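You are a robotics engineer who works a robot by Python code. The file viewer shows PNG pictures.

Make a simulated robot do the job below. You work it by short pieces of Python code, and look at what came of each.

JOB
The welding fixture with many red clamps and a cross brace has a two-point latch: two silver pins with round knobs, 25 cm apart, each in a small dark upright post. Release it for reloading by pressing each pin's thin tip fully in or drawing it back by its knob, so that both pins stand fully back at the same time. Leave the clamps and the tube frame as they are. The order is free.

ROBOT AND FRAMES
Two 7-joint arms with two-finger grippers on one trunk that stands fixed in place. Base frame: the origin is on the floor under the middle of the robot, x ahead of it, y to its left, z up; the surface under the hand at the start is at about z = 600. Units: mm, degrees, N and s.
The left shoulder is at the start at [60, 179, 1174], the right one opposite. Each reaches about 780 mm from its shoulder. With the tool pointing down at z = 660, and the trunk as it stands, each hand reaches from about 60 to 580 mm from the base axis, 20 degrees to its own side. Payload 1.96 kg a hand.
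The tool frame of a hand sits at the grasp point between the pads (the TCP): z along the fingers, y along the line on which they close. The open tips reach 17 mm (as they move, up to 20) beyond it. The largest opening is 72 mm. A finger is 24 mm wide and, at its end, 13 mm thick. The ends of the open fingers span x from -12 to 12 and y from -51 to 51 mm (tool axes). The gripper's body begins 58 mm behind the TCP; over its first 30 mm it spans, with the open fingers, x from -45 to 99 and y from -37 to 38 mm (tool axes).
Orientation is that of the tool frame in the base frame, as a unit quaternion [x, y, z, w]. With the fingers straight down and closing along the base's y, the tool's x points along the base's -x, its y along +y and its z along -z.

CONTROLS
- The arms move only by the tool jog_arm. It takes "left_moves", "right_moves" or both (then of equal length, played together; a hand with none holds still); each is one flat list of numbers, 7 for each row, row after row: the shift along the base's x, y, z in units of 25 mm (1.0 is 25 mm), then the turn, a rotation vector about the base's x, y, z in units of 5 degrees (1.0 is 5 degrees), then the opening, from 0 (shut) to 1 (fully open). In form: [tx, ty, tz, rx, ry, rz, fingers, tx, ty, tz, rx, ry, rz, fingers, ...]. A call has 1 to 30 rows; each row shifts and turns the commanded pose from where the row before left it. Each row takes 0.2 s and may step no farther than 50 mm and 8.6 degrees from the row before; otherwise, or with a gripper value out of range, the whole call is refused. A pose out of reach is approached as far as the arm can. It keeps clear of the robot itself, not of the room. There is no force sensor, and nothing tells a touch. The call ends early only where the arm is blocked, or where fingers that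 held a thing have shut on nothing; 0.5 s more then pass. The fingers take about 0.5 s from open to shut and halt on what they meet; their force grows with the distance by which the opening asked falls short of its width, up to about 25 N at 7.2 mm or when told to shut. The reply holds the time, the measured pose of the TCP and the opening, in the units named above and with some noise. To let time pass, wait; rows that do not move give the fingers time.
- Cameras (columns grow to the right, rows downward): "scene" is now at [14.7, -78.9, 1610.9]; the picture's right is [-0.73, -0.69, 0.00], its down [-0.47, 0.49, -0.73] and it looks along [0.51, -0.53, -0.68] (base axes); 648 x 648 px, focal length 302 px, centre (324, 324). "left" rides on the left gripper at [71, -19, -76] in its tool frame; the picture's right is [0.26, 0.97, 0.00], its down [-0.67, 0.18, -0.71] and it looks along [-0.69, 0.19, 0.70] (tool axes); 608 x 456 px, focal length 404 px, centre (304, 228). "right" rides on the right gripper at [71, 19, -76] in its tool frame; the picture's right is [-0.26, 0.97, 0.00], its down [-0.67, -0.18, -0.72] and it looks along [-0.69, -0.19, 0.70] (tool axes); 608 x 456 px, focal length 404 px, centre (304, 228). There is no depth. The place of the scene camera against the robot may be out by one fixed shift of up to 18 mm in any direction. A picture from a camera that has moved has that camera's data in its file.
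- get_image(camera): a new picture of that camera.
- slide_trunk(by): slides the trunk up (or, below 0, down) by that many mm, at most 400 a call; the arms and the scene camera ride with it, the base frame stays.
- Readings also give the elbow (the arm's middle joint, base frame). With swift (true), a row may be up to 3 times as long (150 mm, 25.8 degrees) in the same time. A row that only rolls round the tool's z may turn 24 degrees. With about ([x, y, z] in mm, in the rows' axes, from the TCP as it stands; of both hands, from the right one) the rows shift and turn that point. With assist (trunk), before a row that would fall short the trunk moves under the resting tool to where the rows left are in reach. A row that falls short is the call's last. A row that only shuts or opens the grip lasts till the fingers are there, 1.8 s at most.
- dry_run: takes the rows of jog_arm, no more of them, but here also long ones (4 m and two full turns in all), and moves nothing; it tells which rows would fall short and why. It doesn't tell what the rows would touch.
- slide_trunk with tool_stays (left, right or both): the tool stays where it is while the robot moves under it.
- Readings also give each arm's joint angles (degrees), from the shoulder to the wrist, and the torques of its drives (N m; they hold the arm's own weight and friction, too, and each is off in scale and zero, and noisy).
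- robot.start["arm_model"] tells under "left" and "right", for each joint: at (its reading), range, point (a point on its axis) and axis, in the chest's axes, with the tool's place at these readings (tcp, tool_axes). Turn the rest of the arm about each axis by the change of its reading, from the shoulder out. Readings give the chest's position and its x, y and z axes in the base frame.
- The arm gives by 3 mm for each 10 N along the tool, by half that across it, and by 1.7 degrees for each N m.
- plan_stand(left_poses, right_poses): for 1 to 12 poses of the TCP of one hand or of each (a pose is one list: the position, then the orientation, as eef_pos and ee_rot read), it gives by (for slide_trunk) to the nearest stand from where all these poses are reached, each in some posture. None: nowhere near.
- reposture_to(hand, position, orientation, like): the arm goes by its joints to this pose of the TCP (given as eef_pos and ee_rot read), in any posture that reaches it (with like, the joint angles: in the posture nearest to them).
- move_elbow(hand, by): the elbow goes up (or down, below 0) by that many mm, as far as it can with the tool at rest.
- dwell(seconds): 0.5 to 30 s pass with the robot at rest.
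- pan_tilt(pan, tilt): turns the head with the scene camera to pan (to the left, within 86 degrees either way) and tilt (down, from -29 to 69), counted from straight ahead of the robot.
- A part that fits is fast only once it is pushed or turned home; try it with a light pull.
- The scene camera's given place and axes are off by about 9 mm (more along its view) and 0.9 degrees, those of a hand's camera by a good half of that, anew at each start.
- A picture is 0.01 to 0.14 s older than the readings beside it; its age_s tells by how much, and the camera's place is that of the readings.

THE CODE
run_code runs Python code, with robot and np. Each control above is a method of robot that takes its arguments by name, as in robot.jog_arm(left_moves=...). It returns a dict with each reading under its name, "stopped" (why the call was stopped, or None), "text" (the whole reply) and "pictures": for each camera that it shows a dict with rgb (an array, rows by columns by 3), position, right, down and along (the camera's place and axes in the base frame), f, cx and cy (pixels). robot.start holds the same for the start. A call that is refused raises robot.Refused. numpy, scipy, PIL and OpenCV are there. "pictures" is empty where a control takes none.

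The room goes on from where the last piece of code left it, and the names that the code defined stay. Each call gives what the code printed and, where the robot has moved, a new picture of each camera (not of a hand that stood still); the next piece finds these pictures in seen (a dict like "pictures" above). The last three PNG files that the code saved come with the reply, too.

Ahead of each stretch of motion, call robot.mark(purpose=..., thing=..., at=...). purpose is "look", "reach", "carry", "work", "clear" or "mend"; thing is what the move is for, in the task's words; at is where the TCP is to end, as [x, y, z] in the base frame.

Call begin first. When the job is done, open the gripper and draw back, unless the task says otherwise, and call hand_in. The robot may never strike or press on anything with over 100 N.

Request:
begin()

```text
The code runs in /workdir/runs/start0.
time_s: 0.0
left_eef_pos: [395.6, -77.2, 1066.6]
left_ee_rot: [0.0, 1.0, 0.0, 0.001]
left_finger_gap: 72.1
left_joint angles: [-37.3, 24.3, 0.0, 100.6, 0.0, 55.0, 37.3]
left_joint torques: [-0.39, -12.44, 1.39, -4.5, -0.01, -0.11, 0.14]
left_elbow: [172.7, 89.7, 1406.3]
right_eef_pos: [282.3, -392.8, 1037.4]
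right_ee_rot: [0.0, 1.0, 0.001, 0.0]
right_finger_gap: 71.9
right_joint angles: [48.0, 7.8, 4.0, 130.3, -0.8, 41.9, -43.5]
right_joint torques: [-0.1, -7.14, -0.29, -6.9, -0.09, 0.05, 0.01]
right_elbow: [108.0, -231.2, 1435.0]
trunk travel left (down, up): [-719.0, 271.0]
chest position: [2.7, -1.6, 1173.2]
chest axes: [[1.0, -0.0002, -0.0012], [0.0002, 1.0, 0.0013], [0.0012, -0.0013, 1.0]]
head pan, tilt: [-46.6, 42.6]
at 0 s; pictures: scene, right, left
```

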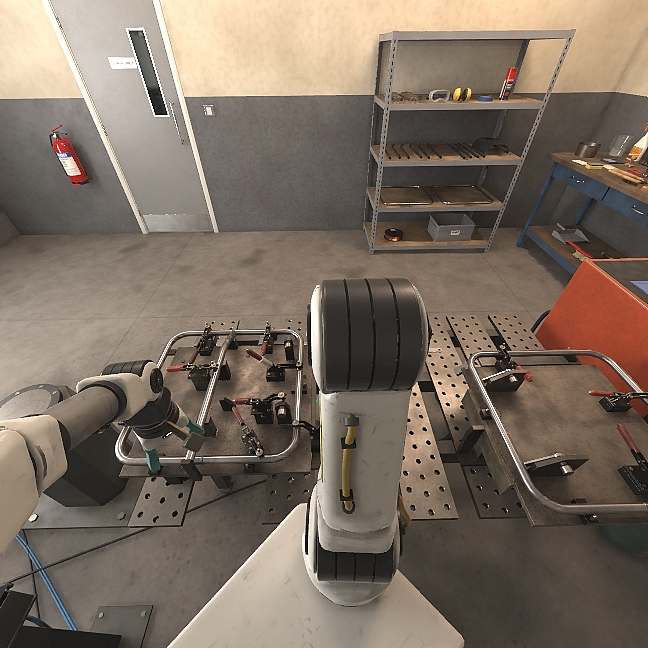

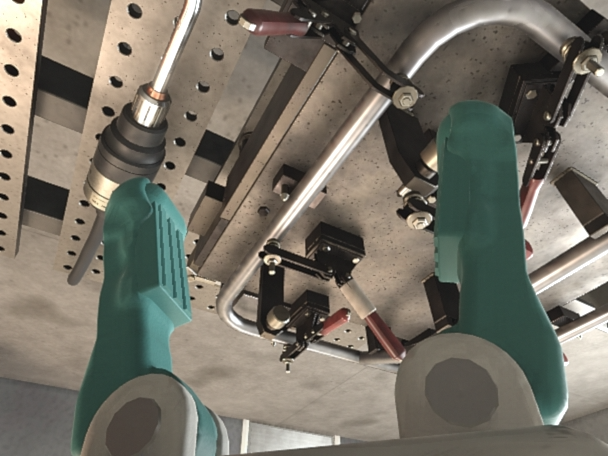

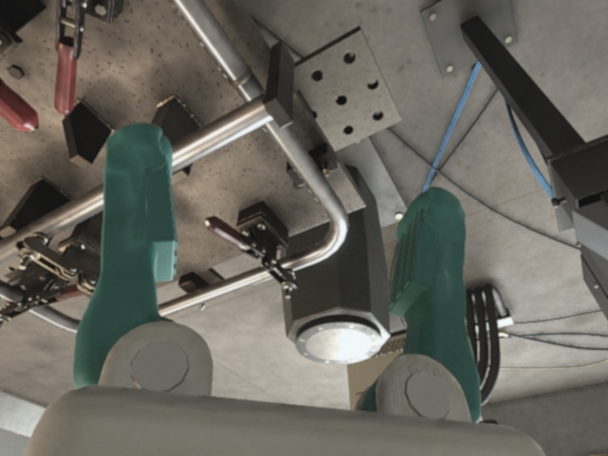

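```python
from PIL import Image
import json
S=robot.start
print(S.keys())
for k,p in S['pictures'].items():
    print(k,{a:(np.round(b,3).tolist() if a!='rgb' else b.shape) for a,b in p.items()})
print(S['arm_model'])
def crop(p,box,name,s=4):
    im=Image.fromarray(p['rgb']).crop(box); im=im.resize((int(im.width*s),int(im.height*s)),Image.LANCZOS); im.save(name)
P0=S['pictures']
crop(P0['scene'],(100,300,340,520),'a.png',5)
crop(P0['right'],(0,0,608,456),'b.png',2)
crop(P0['left'],(0,0,608,456),'c.png',2)
```

```text
dict_keys(['stopped', 'text', 'time_s', 'left_eef_pos', 'left_ee_rot', 'left_finger_gap', 'left_joint angles', 'left_joint torques', 'left_elbow', 'right_eef_pos', 'right_ee_rot', 'right_finger_gap', 'right_joint angles', 'right_joint torques', 'right_elbow', 'trunk travel left (down, up)', 'chest position', 'chest axes', 'head pan, tilt', 'pictures', 'arm_model'])
scene {'position': [14.7, -78.9, 1610.9], 'right': [-0.726, -0.687, 0.0], 'down': [-0.466, 0.493, -0.735], 'along': [0.505, -0.534, -0.678], 'f': 301.8, 'cx': 324.0, 'cy': 324.0, 'age_s': 0.043, 'rgb': (648, 648, 3)}
right {'position': [209.6, -373.0, 1113.9], 'right': [0.264, 0.965, -0.0], 'down': [0.675, -0.185, 0.714], 'along': [0.689, -0.189, -0.7], 'f': 404.4, 'cx': 304.0, 'cy': 228.0, 'age_s': 0.028, 'rgb': (456, 608, 3)}
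left {'position': [324.0, -97.0, 1140.6], 'right': [-0.262, 0.965, -0.001], 'down': [0.674, 0.184, 0.715], 'along': [0.691, 0.186, -0.699], 'f': 404.4, 'cx': 304.0, 'cy': 228.0, 'age_s': 0.041, 'rgb': (456, 608, 3)}
{'left': {'at': [-37.3, 24.25, 0.01, 100.6, 0.0, 54.98, 37.29], 'range': [[-129.0, 129.0], [-18.0, 155.0], [-147.0, 147.0], [2.0, 147.0], [-164.0, 164.0], [-115.0, 55.0], [-172.0, 172.0]], 'point': [[58.8, 179.9, -99.8], [58.6, 180.0, 0.2], [85.0, 160.0, 74.1], [171.6, 94.0, 232.4], [252.8, 32.2, 203.7], [391.8, -73.9, 82.3], [392.1, -74.1, 12.3]], 'axis': [[-0.0012, 0.0013, 1.0], [0.606, 0.7954, -0.0003], [-0.3257, 0.2478, -0.9124], [0.6061, 0.7954, -0.0003], [-0.6534, 0.4981, 0.5701], [0.6061, 0.7954, -0.0004], [-0.0035, 0.0031, 1.0]], 'slides': [False, False, False, False, False, False, False], 'tcp': [392.5, -74.4, -105.7], 'tool_axes': [[-1.0, 0.0004, -0.0035], [0.0004, 1.0, -0.0031], [0.0035, -0.0031, -1.0]]}, 'right': {'at': [47.97, 7.81, 3.97, 130.33, -0.76, 41.87, -43.46], 'range': [[-129.0, 129.0], [-18.0, 155.0], [-147.0, 147.0], [2.0, 147.0], [-164.0, 164.0], [-115.0, 55.0], [-172.0, 172.0]], 'point': [[58.8, -177.2, -99.3], [58.6, -177.1, 0.7], [65.9, -185.1, 80.9], [107.5, -227.7, 263.5], [174.5, -291.8, 212.2], [277.9, -389.8, 53.9], [278.0, -389.8, -16.1]], 'axis': [[0.0012, -0.0013, -1.0], [0.7428, 0.6695, 0.0], [0.0898, -0.0996, 0.991], [0.6951, 0.7189, 0.0093], [0.4856, -0.4599, -0.7434], [0.688, 0.7257, 0.0004], [0.0017, -0.001, -1.0]], 'slides': [False, False, False, False, False, False, False], 'tcp': [278.2, -390.0, -134.1], 'tool_axes': [[-1.0, 0.0002, -0.0017], [0.0002, 1.0, -0.001], [0.0017, -0.001, -1.0]]}}
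at 0 s; pictures: a.png, b.png, c.png
```

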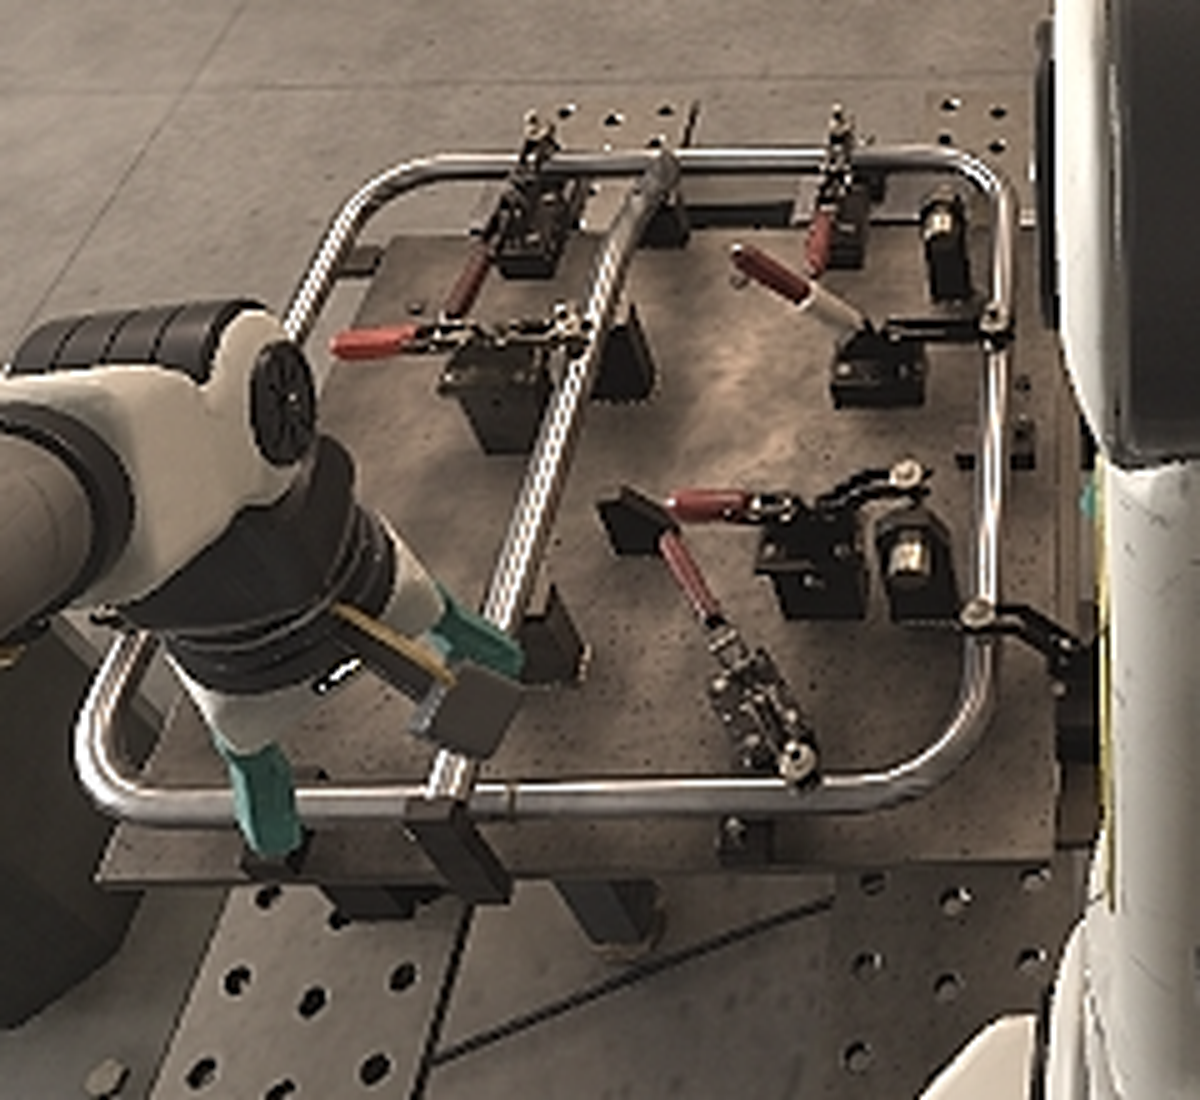

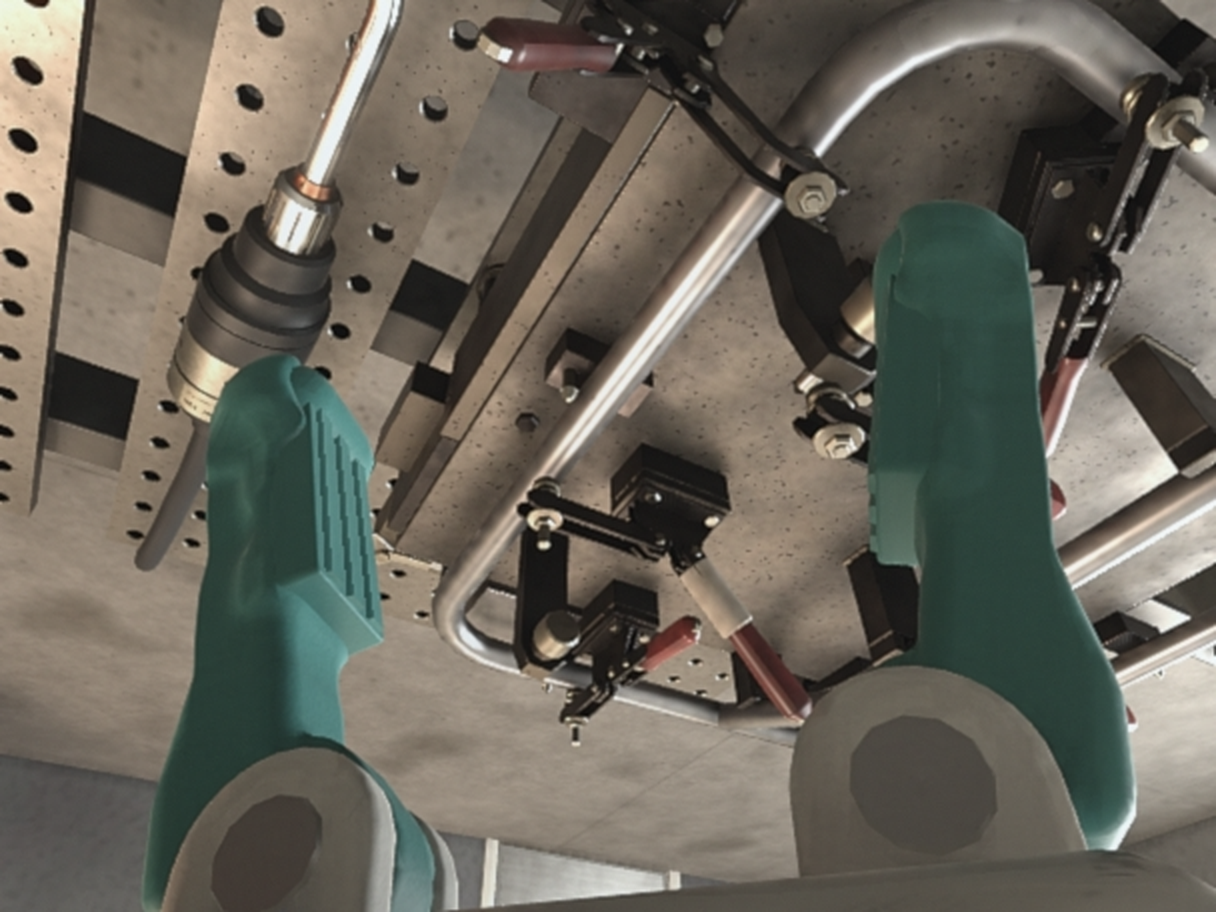

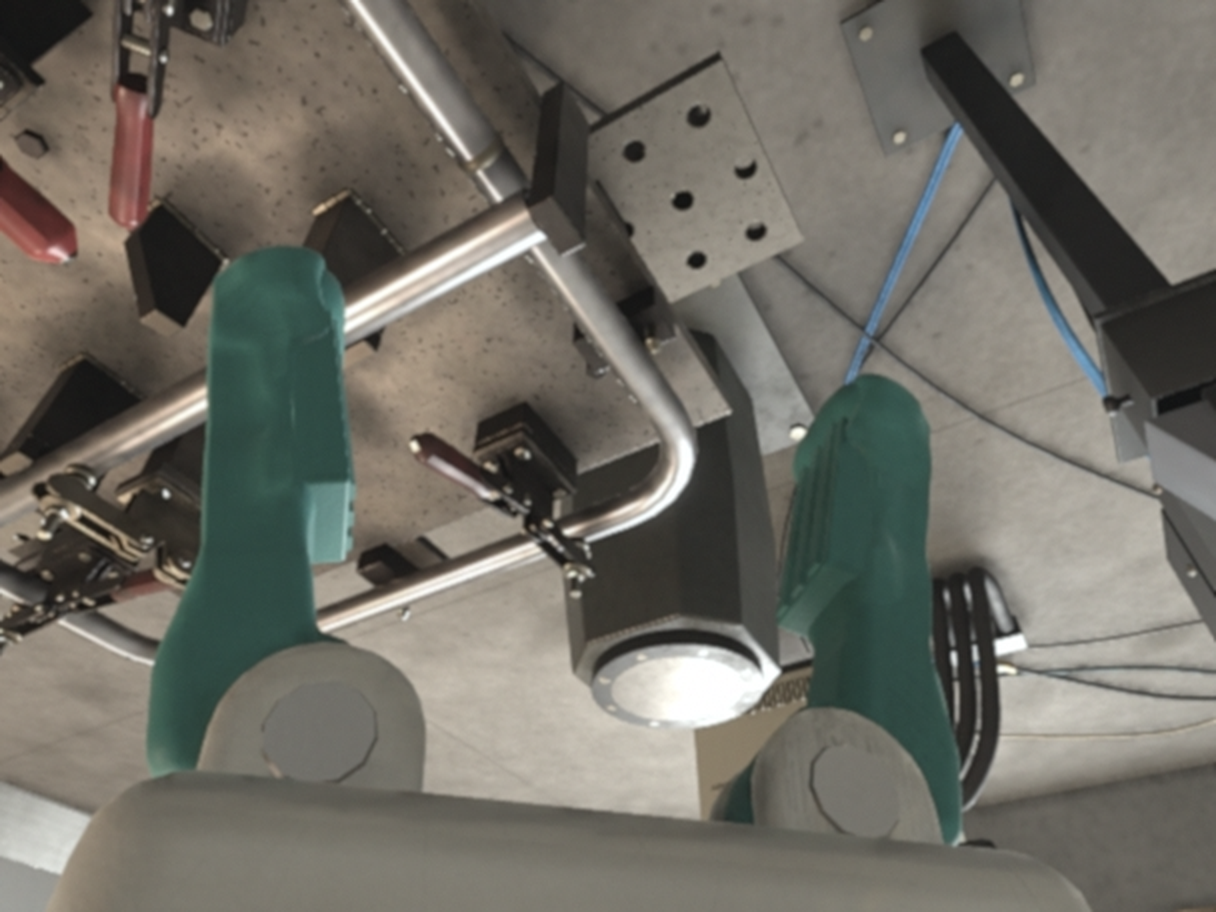

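```python
def ray(p,u,v):
    d=np.array(p['along'])+np.array(p['right'])*(u-p['cx'])/p['f']+np.array(p['down'])*(v-p['cy'])/p['f']
    return np.array(p['position'],float),d/np.linalg.norm(d)
def tri(*obs):
    A=np.zeros((3,3));b=np.zeros(3);R=[]
    for p,u,v in obs:
        o,d=ray(p,u,v);M=np.eye(3)-np.outer(d,d);A+=M;b+=M@o;R.append((o,M))
    x=np.linalg.solve(A,b)
    return x.round(1),[round(float(np.linalg.norm(M@(x-o))),1) for o,M in R]
def proj(p,X):
    d=np.array(X,float)-np.array(p['position'])
    z=d@np.array(p['along'])
    return np.array([p['cx']+p['f']*(d@np.array(p['right']))/z,p['cy']+p['f']*(d@np.array(p['down']))/z])
def atz(p,u,v,z):
    o,d=ray(p,u,v);return (o+d*(z-o[2])/d[2]).round(1)
def stack(cam,n=8):
    L=[robot.get_image(camera=cam)['pictures'][cam] for i in range(n)]
    p=dict(L[-1]);p['rgb']=np.mean([l['rgb'].astype(float) for l in L],0).round().astype(np.uint8)
    for k in ['position','right','down','along']: p[k]=np.mean([l[k] for l in L],0)
    return p
sc0=stack('scene');r0=stack('right');l0=stack('left')
print(tri((sc0,288.3,344.5),(r0,279,317)))
print(tri((sc0,281,412),(r0,432,154)))
crop(sc0,(255,325,315,435),'a.png',10)
crop(r0,(240,240,360,380),'b.png',8)
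crop(r0,(360,80,480,250),'c.png',7)
```

```text
(array([ 587. , -506.8,  865.4]), [1.3, 1.3])
(array([ 414.4, -326.3,  854. ]), [1.3, 1.3])
at 0 s; pictures: a.png, b.png, c.png
```

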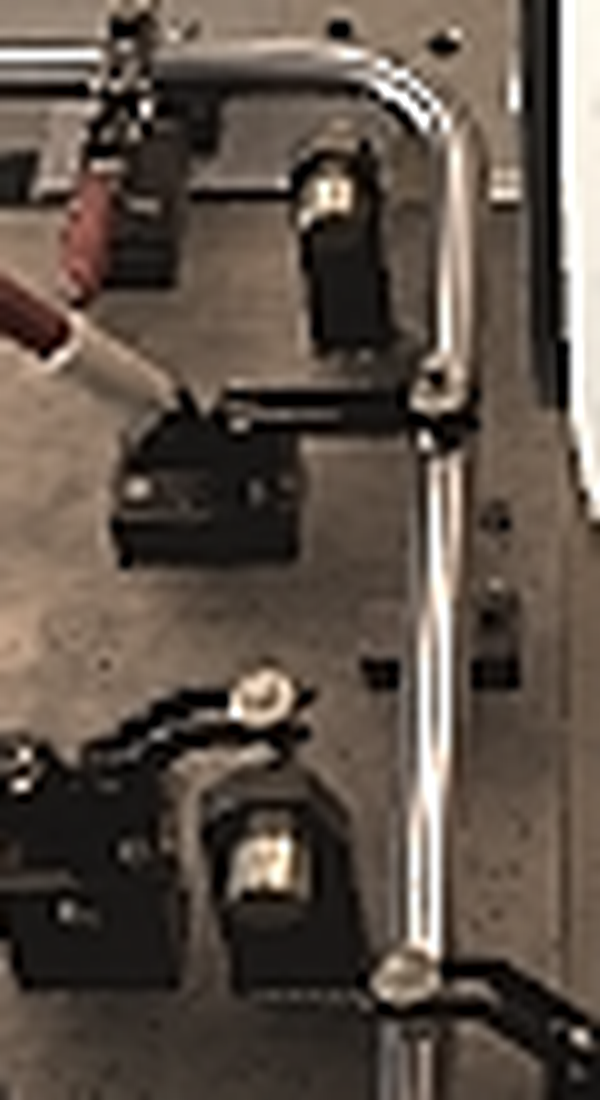

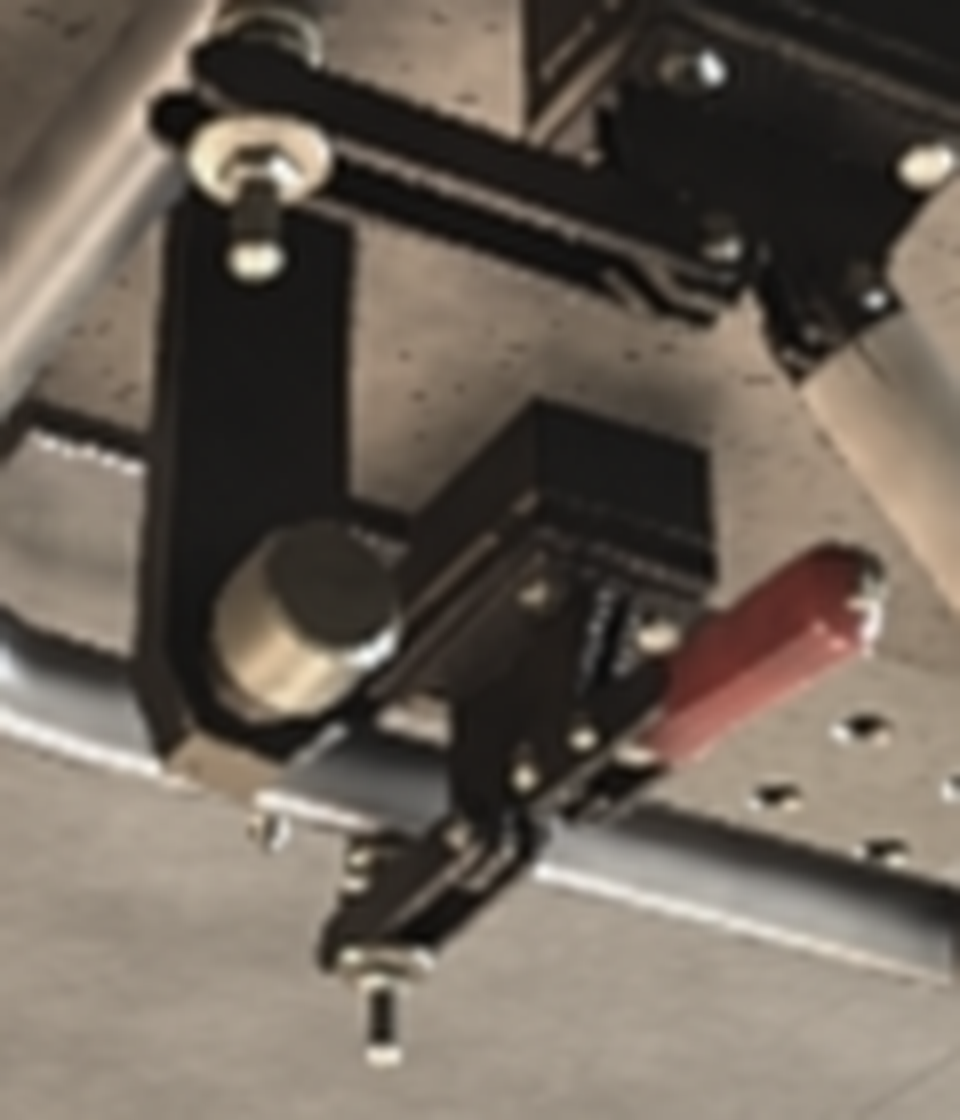

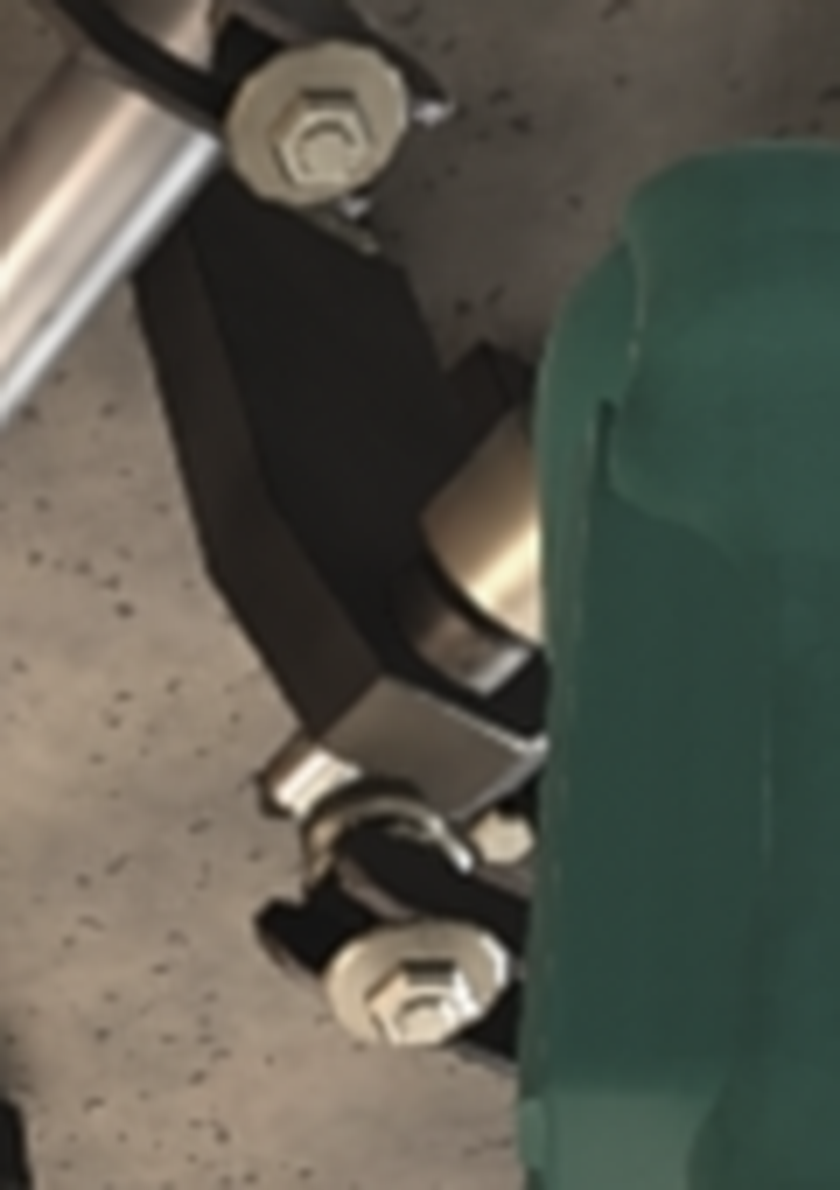

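```python
A0=np.array([414.4,-326.3,854.]);B0=np.array([587.,-506.8,865.4])
u=(B0-A0)*[1,1,0];u/=np.linalg.norm(u);v=np.array([-u[1],u[0],0]);Z=np.array([0,0,1.])
print(u,v,np.degrees(np.arctan2(u[1],u[0])))
def fx(X): 
    d=np.array(X)-A0; return np.array([d@u,d@v,X[2]]).round(1)
F={'C1 washer':((298.8,363.8),(272.5,260)),'C2 washer':((281.2,394.7),(419.3,220.7)),'C3 washer':((295.6,422.5),(405.4,97.9)),'C4 washer':((259,452.4),(588,61)),'whitehandle end':((247.6,350.4),(401,354)),
'postB top':((289,338.3),(268.2,336)),'postA top':((283,404),(420.7,186.5)),'far clamp washer':((268,325),(288,360)),'C1 base bolt':((268.8,373.8),(355.7,260.7)),'bolt plate':((304.5,377),(263.5,211))}
for k,(a,b) in F.items():
    X,e=tri((sc0,*a),(r0,*b));print(k,X,fx(X),e)
# tube direction from the right camera
for z in (790,800,810):
    a=atz(r0,270,238,z);b=atz(r0,410,55,z);d=a-b;print(z,fx(a),fx(b),np.degrees(np.arctan2(d[1],d[0])))
a=atz(sc0,301,342,800);b=atz(sc0,297,420,800);d=a-b;print(fx(a),fx(b),np.degrees(np.arctan2(d[1],d[0])))
a=atz(sc0,120,476,750);b=atz(sc0,310,472,750);d=a-b;print(fx(a),fx(b),np.degrees(np.arctan2(d[1],d[0])))
crop(sc0,(100,350,230,490),'a.png',8)
```

```text
[ 0.69111354 -0.7227462   0.        ] [0.7227462  0.69111354 0.        ] -46.281679853978396
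C1 washer [ 518.6 -491.1  837.8] [191.1 -38.6 837.8] [1.4, 1.4]
C2 washer [ 430.  -346.3  904.4] [ 25.2  -2.5 904.4] [0.7, 0.7]
C3 washer [ 370.4 -339.4  836.2] [-20.9 -40.9 836.2] [0.0, 0.0]
C4 washer [ 375.4 -216.4  838.2] [-106.4   47.8  838.2] [0.6, 0.6]
whitehandle end [ 630.4 -379.7  905.7] [187.9 119.2 905.7] [0.3, 0.3]
postB top [ 594.9 -520.   882.1] [264.7  -3.4 882.1] [0.3, 0.3]
postA top [ 418.3 -339.5  880.2] [ 12.2  -6.3 880.2] [1.5, 1.5]
far clamp washer [ 741.4 -541.3  837.2] [381.4  87.7 837.2] [1.8, 1.8]
C1 base bolt [ 581.8 -410.3  805.1] [176.4  62.9 805.1] [1.7, 1.7]
bolt plate [ 505.6 -500.9  771.2] [189.2 -54.8 771.2] [2.5, 2.5]
790 [210.8 -35.7 790. ] [-36.5 -39.1 790. ] -45.49137542717101
800 [201.  -40.1 800. ] [-38.7 -43.4 800. ] -45.50702906091479
810 [191.2 -44.6 810. ] [-40.9 -47.7 810. ] -45.50610246451512
[325.7 -36.6 800. ] [  7.3 -40.9 800. ] -45.50883013533619
[-128.7  435.5  750. ] [-121.1  -81.2  750. ] 44.560960474318335
at 0 s; pictures: a.png
```

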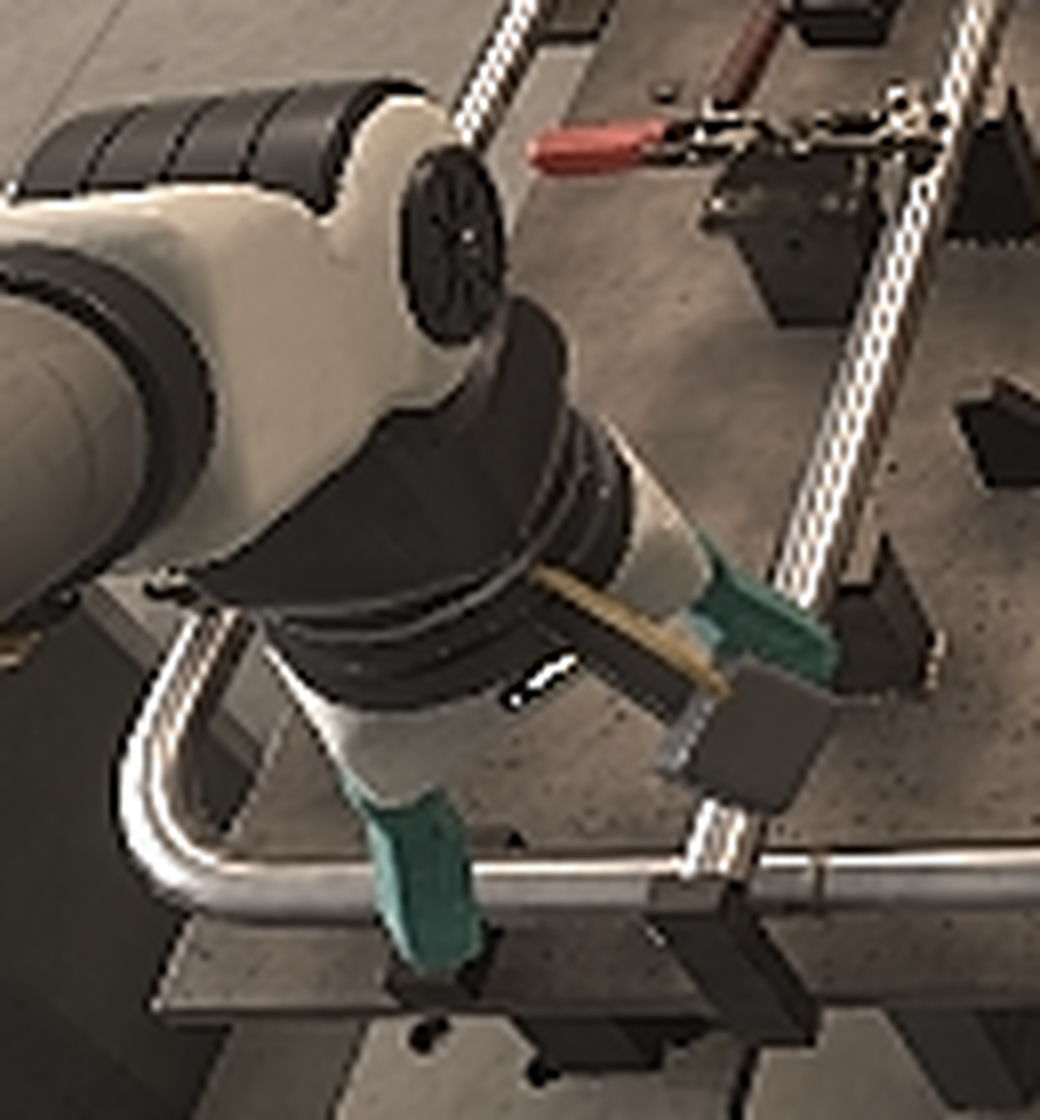

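```python
from scipy.spatial.transform import Rotation as Rot
ang=np.radians(-45.5);u=np.array([np.cos(ang),np.sin(ang),0]);v=np.array([-u[1],u[0],0])
def ori(lean,roll=0):
    t=np.radians(lean);z=u*np.sin(t)-Z*np.cos(t);y=v;x=np.cross(y,z)
    return Rot.from_rotvec(u*np.radians(roll))*Rot.from_matrix(np.c_[x,y,z])
state=robot.get_image(camera='scene')
print(state.keys())
def rows(p0,R0,g0,p1,R1,g1,n,ease=True):
    s=np.linspace(0,1,n+1)
    if ease: s=0.5*s+0.5*(3*s**2-2*s**3)
    dp=np.array(p1)-np.array(p0);rv=np.degrees((R1*R0.inv()).as_rotvec());out=[]
    for i in range(n):
        d=s[i+1]-s[i];out+=list(dp*d/25)+list(rv*d/5)+[g1 if g0 is None else g0+(g1-g0)*s[i+1]]
    return [float(x) for x in out]
def pose(r,h): return np.array(r[h+'_eef_pos']),Rot.from_quat(r[h+'_ee_rot'])
RL=ori(30);RR=ori(30)
zt=RL.apply([0,0,1])
print(robot.plan_stand(left_poses=[list(A0)+list(RL.as_quat())],right_poses=[list(B0)+list(RR.as_quat())])['text'])
hl=A0-100*zt;hr=B0-100*zt
L=rows(*pose(S,'left'),None,hl,RL,0.6,12)+rows(hl,RL,None,A0,RL,0.6,4)+rows(A0,RL,None,A0-30*u,RL,0.6,2)
Rr=rows(*pose(S,'right'),None,hr,RR,0.6,12)+rows(hr,RR,None,B0,RR,0.6,4)+rows(B0,RR,None,B0-30*u,RR,0.6,2)
d=robot.dry_run(left_moves=L,right_moves=Rr);print(d)
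```

```text
dict_keys(['stopped', 'text', 'taken', 'pictures'])
by: -100.0
{'stopped': None, 'text': 'every row is in reach', 'every row is in reach': '', 'pictures': {}}
at 0 s; pictures: scene
```

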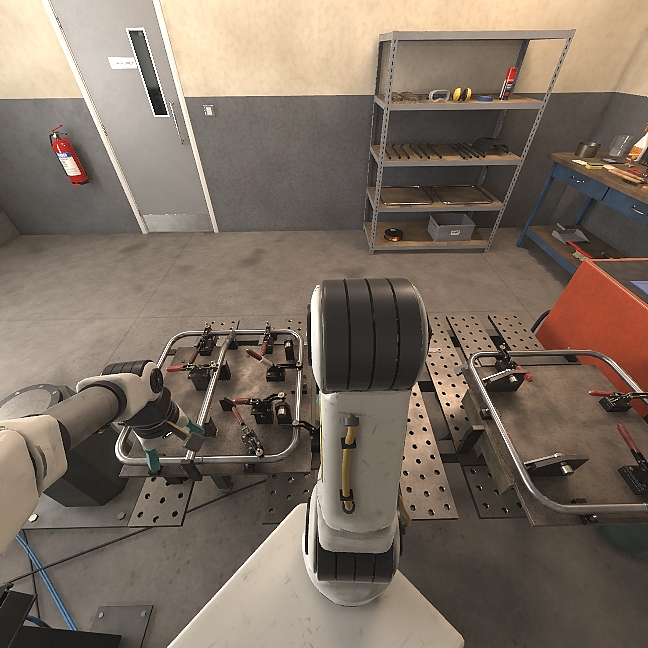

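```python
from scipy.optimize import least_squares
AM=S['arm_model'];C0=np.array(S['chest position']);CA=np.array(S['chest axes']).T
def fk(h,q,C=C0):
    m=AM[h];R=np.eye(3);t=np.zeros(3);pts=[]
    for i in range(7):
        p=np.array(m['point'][i]);a=np.array(m['axis'][i]);pts.append(R@p+t)
        Ri=Rot.from_rotvec(a/np.linalg.norm(a)*np.radians(q[i]-m['at'][i])).as_matrix()
        t=t+R@(p-Ri@p);R=R@Ri
    pts.append(R@np.array(m['tcp'])+t)
    return np.array(pts)@CA.T+C,CA@R@np.array(m['tool_axes']).T
def ik(h,p,Rt,q0,C=C0):
    rg=np.array(AM[h]['range'])
    def f(q):
        P,R=fk(h,q,C);return np.r_[P[-1]-p,300*(Rot.from_matrix(R)*Rt.inv()).as_rotvec(),0.02*(q-q0)]
    r=least_squares(f,np.clip(q0,rg[:,0]+.01,rg[:,1]-.01),bounds=(rg[:,0],rg[:,1]));return r.x,np.linalg.norm(r.fun[:6])
def dens(P): return np.vstack([np.linspace(P[i],P[i+1],20) for i in range(1,7)])
for dz in (0,-100):
  for pl,pr in((hl,hr),(A0,B0),(hl,B0)):
    C=C0+[0,0,dz]
    ql,el=ik('left',pl,RL,np.array(AM['left']['at']),C);qr,er=ik('right',pr,RR,np.array(AM['right']['at']),C)
    PL=fk('left',ql,C)[0];PR=fk('right',qr,C)[0]
    D=np.linalg.norm(dens(PL)[:,None]-dens(PR)[None],axis=2)
    print(dz,ql.round(),round(el,1),qr.round(),round(er,1),'min',D.min().round(),PL[5].round(),PR[3].round(),PR[5].round())
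```

```text
0 [-60.  53.  -3.  84. -17.  14.  29.] 0.0 [ 14.  54. -20.  83.  15.  17.  10.] 0.0 min 107.0 [ 313. -224. 1103.] [ 289. -248. 1305.] [ 486. -404. 1115.]
0 [-57.  76.  -1.  57. -15.  18.  25.] 0.0 [ 21.  77. -17.  56.  13.  21.  14.] 0.0 min 124.0 [ 348. -259. 1017.] [ 310. -285. 1203.] [ 521. -440. 1028.]
0 [-60.  53.  -3.  84. -17.  14.  29.] 0.0 [ 21.  77. -17.  56.  13.  21.  14.] 0.0 min 93.0 [ 313. -224. 1103.] [ 310. -285. 1203.] [ 521. -440. 1028.]
-100 [-56.  40.   3.  86. -18.  26.  26.] 0.0 [ 16.  41. -17.  83.   3.  28.  17.] 0.0 min 111.0 [ 313. -224. 1103.] [ 254. -244. 1255.] [ 486. -404. 1115.]
-100 [-56.  60.   1.  66. -16.  24.  24.] 0.0 [ 21.  61. -16.  64.   8.  27.  14.] 0.0 min 113.0 [ 348. -259. 1017.] [ 294. -277. 1174.] [ 521. -440. 1028.]
-100 [-56.  40.   3.  86. -18.  26.  26.] 0.0 [ 21.  61. -16.  64.   8.  27.  14.] 0.0 min 82.0 [ 313. -224. 1103.] [ 294. -277. 1174.] [ 521. -440. 1028.]
at 0 s; pictures: none, as the robot has not moved
```

```python
RL=ori(30,-15);RR=ori(30,8)
zl=RL.apply([0,0,1]);zr=RR.apply([0,0,1])
A1=A0.copy();A1[2]=860;B1=B0.copy();B1[2]=862
hl=A1-6*u-80*zl;hr=B1-6*u-80*zr
ql=np.array(AM['left']['at']);qr=np.array(AM['right']['at'])
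pl0,Rl0=pose(S,'left');pr0,Rr0=pose(S,'right')
for s in np.linspace(0,1,6):
    ql,_=ik('left',pl0+(hl-pl0)*s,Rot.from_rotvec((RL*Rl0.inv()).as_rotvec()*s)*Rl0,ql)
    qr,_=ik('right',pr0+(hr-pr0)*s,Rot.from_rotvec((RR*Rr0.inv()).as_rotvec()*s)*Rr0,qr)
    print(s,ql.round(),qr.round(),np.linalg.norm(dens(fk('left',ql)[0])[:,None]-dens(fk('right',qr)[0])[None],axis=2).min().round())
ql,_=ik('left',A1,RL,ql);qr,_=ik('right',B1,RR,qr)
print(ql.round(),qr.round(),np.linalg.norm(dens(fk('left',ql)[0])[:,None]-dens(fk('right',qr)[0])[None],axis=2).min().round())
L=rows(pl0,Rl0,1,hl,RL,0.6,11);Rr=rows(pr0,Rr0,1,hr,RR,0.6,11)
print(hl,hr,robot.dry_run(left_moves=L+rows(hl,RL,None,A1,RL,0.6,3),right_moves=Rr+rows(hr,RR,None,B1,RR,0.6,3))['text'])
import inspect
try: print(inspect.signature(robot.mark),robot.mark.__doc__)
except Exception as e: print(e)
```

```text
0.0 [-38.  25.  -0. 100.  -0.  55.  37.] [ 48.   8.   4. 130.  -1.  42. -43.] 291.0
0.2 [-39.  28.   3. 100.  -0.  45.  33.] [ 46.  17.   4. 123.   3.  34. -35.] 276.0
0.4 [-39.  34.   6.  99.  -1.  34.  28.] [ 43.  26.   4. 115.   7.  27. -27.] 260.0
0.6000000000000001 [-39.  40.  10.  96.  -2.  25.  23.] [ 39.  35.   2. 106.  11.  21. -19.] 243.0
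0.8 [-38.  48.  14.  92.  -4.  16.  17.] [ 34.  44.  -1.  96.  15.  15. -10.] 227.0
1.0 [-37.  57.  19.  85.  -8.   9.  10.] [27. 55. -6. 83. 19. 12.  0.] 208.0
[-43.  76.  17.  60.  -9.  15.   9.] [28. 75. -8. 58. 20. 17.  3.] 189.0
[ 394.94783101 -280.92211825  926.9213043 ] [ 547.88087373 -480.74878334  930.60778433] every row is in reach
(**given) None
at 0 s; pictures: scene
```

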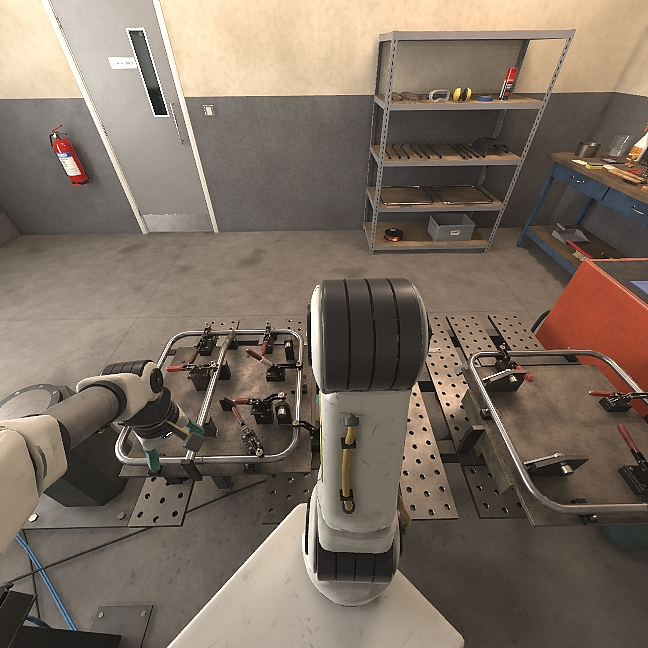

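```python
hl=A1-6*u-90*zl;hr=B1-6*u-90*zr
L=rows(pl0,Rl0,1,hl,RL,0.6,11);Rr=rows(pr0,Rr0,1,hr,RR,0.6,11)
robot.mark(purpose="reach",thing="the round knobs of the two latch pins",at=[float(x) for x in hr])
r=robot.jog_arm(left_moves=L,right_moves=Rr);print(r['text']);print(hl,hr,RL.as_quat(),RR.as_quat())
l1=stack('left');r1=stack('right');sc1=stack('scene',4)
def up(p,name,s=2,gamma=0.7):
    a=(255*(p['rgb']/255.)**gamma).astype(np.uint8)
    Image.fromarray(a).rotate(180).resize((608*s,456*s),Image.LANCZOS).save(name)
up(l1,'a.png');up(r1,'b.png')
```

```text
time_s: 3.5
left_eef_pos: [391.8, -273.7, 935.6]
left_ee_rot: [0.339, 0.896, -0.215, 0.188]
left_finger_gap: 43.2
left_joint angles: [-36.4, 53.5, 18.5, 88.7, -6.1, 8.7, 8.0]
left_joint torques: [-0.19, -15.98, 3.53, -3.66, 0.03, -0.68, 0.13]
left_elbow: [245.7, 29.8, 1308.5]
right_eef_pos: [543.7, -476.8, 940.4]
right_ee_rot: [0.39, 0.882, -0.039, 0.261]
right_finger_gap: 43.2
right_joint angles: [26.8, 51.8, -6.3, 86.5, 17.7, 11.4, 1.9]
right_joint torques: [-0.51, -15.02, -1.24, -7.48, -0.08, -0.38, 0.07]
right_elbow: [268.7, -288.7, 1312.4]
left joints allow a turn about the tool's z of: [230.0, -220.0]
right joints allow a turn about the tool's z of: [210.0, -240.0]
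trunk travel left (down, up): [-719.0, 271.0]
chest position: [3.3, -2.6, 1174.3]
chest axes: [[1.0, 0.0, -0.0021], [0.0, 1.0, 0.0019], [0.0021, -0.0019, 1.0]]
head pan, tilt: [-46.6, 42.6]
[ 393.04199183 -275.78482086  935.28646734] [ 543.5166649  -478.02731909  939.18375737] [ 0.33918406  0.89622114 -0.21550172  0.18788522] [ 0.38927389  0.88162605 -0.03770684  0.26415818]
at 4 s; pictures: scene, right, left, a.png, b.png
```

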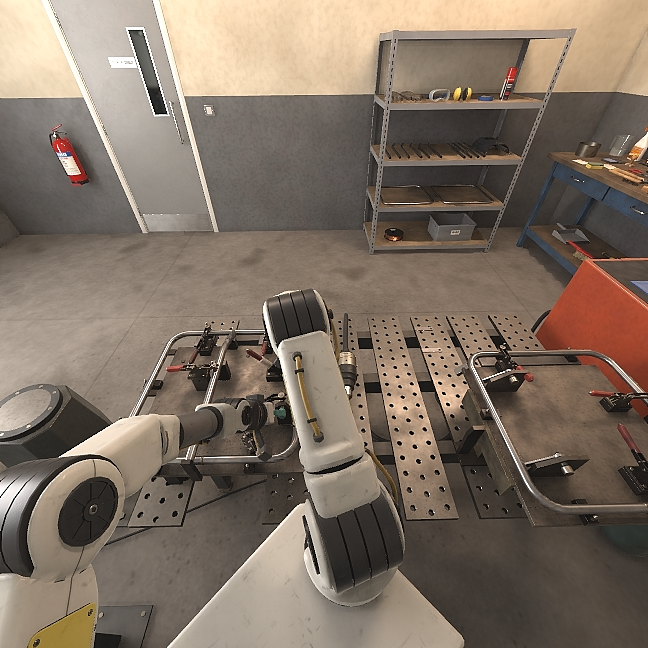

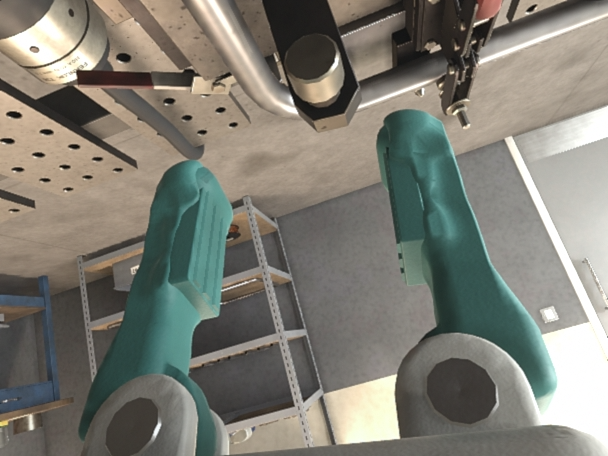

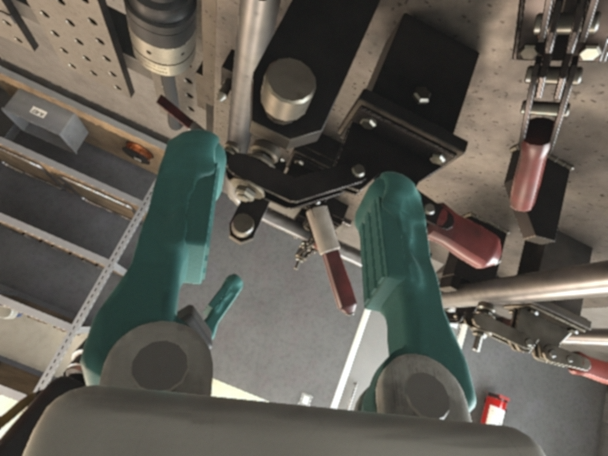

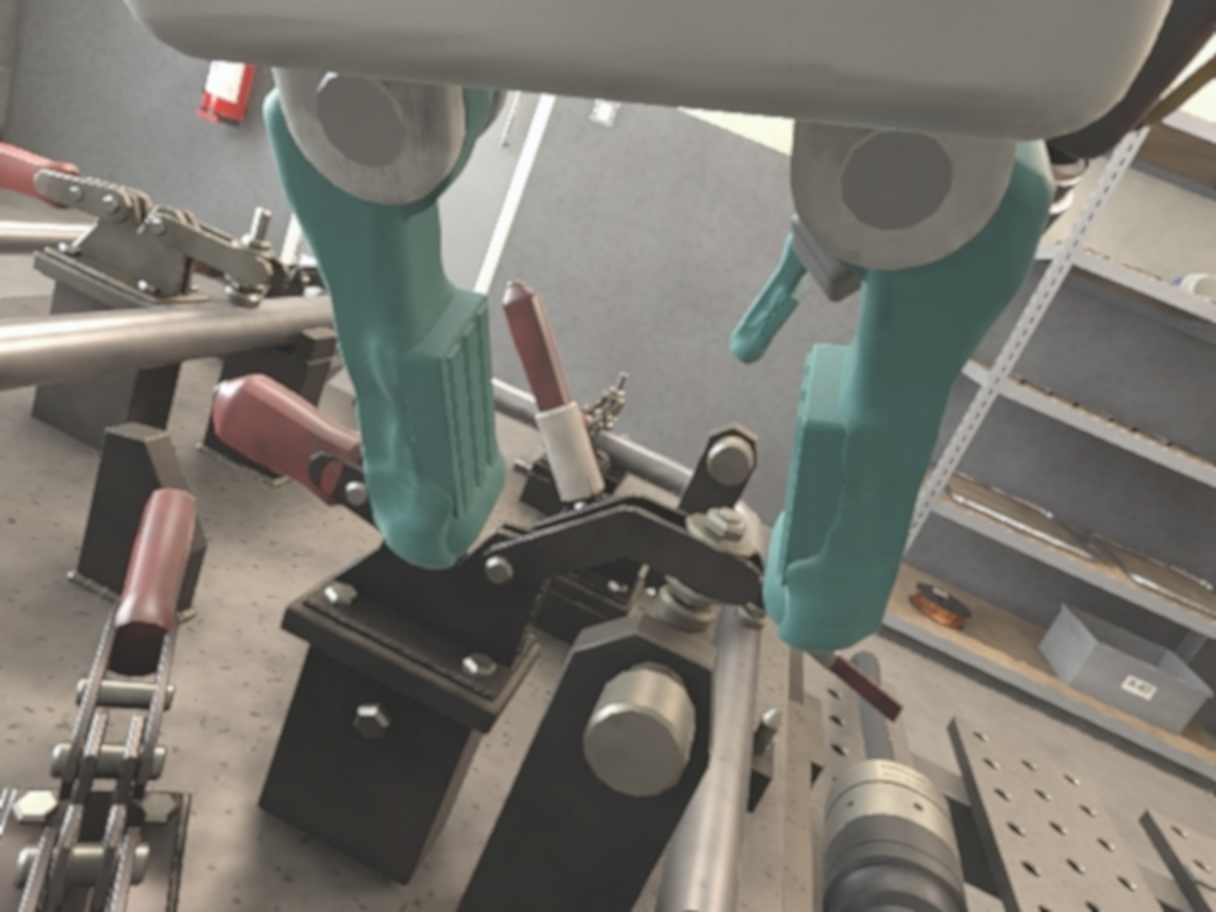

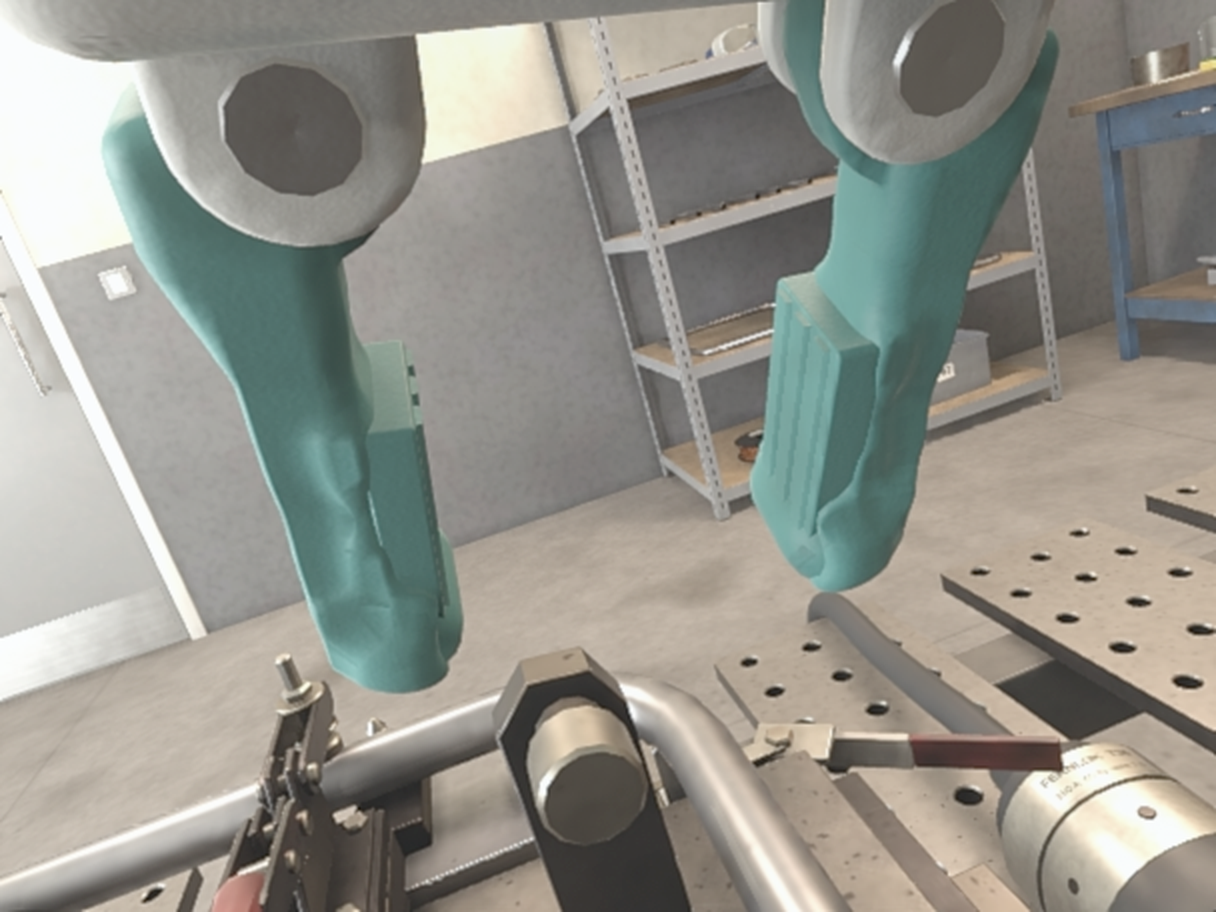

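```python
from PIL import ImageDraw
def cropg(p,box,name,s=8,gamma=0.6,pts=None,grid=10):
    a=(255*(p['rgb']/255.)**gamma).astype(np.uint8)
    im=Image.fromarray(a).crop(box);im=im.resize((im.width*s,im.height*s),Image.BICUBIC);d=ImageDraw.Draw(im)
    if grid:
        for x in range(-(-box[0]//grid)*grid,box[2],grid): d.line([((x-box[0])*s,0),((x-box[0])*s,8)],fill='yellow');d.text(((x-box[0])*s+2,8),str(x),fill='yellow')
        for y in range(-(-box[1]//grid)*grid,box[3],grid): d.line([(0,(y-box[1])*s),(8,(y-box[1])*s)],fill='yellow');d.text((10,(y-box[1])*s),str(y),fill='yellow')
    if pts is not None:
        for X in pts:
            q=(proj(p,X)-box[:2])*s;d.ellipse([q[0]-1.5,q[1]-1.5,q[0]+1.5,q[1]+1.5],fill='red')
    if name: im.save(name)
    return im
cropg(l1,(220,40,340,160),'a.png',8)
cropg(r1,(260,20,380,140),'b.png',8)
im=Image.new('RGB',(1280,640));im.paste(cropg(l1,(225,205,265,245),None,16),(0,0));im.paste(cropg(r0,(255,300,295,340),None,16),(640,0));im.save('c.png')
for p in (l1,r1): print(fx(p['position']))
```

```text
[-152.5    9.7  970.4]
[9.770e+01 5.000e-01 9.733e+02]
at 4 s; pictures: a.png, b.png, c.png
```

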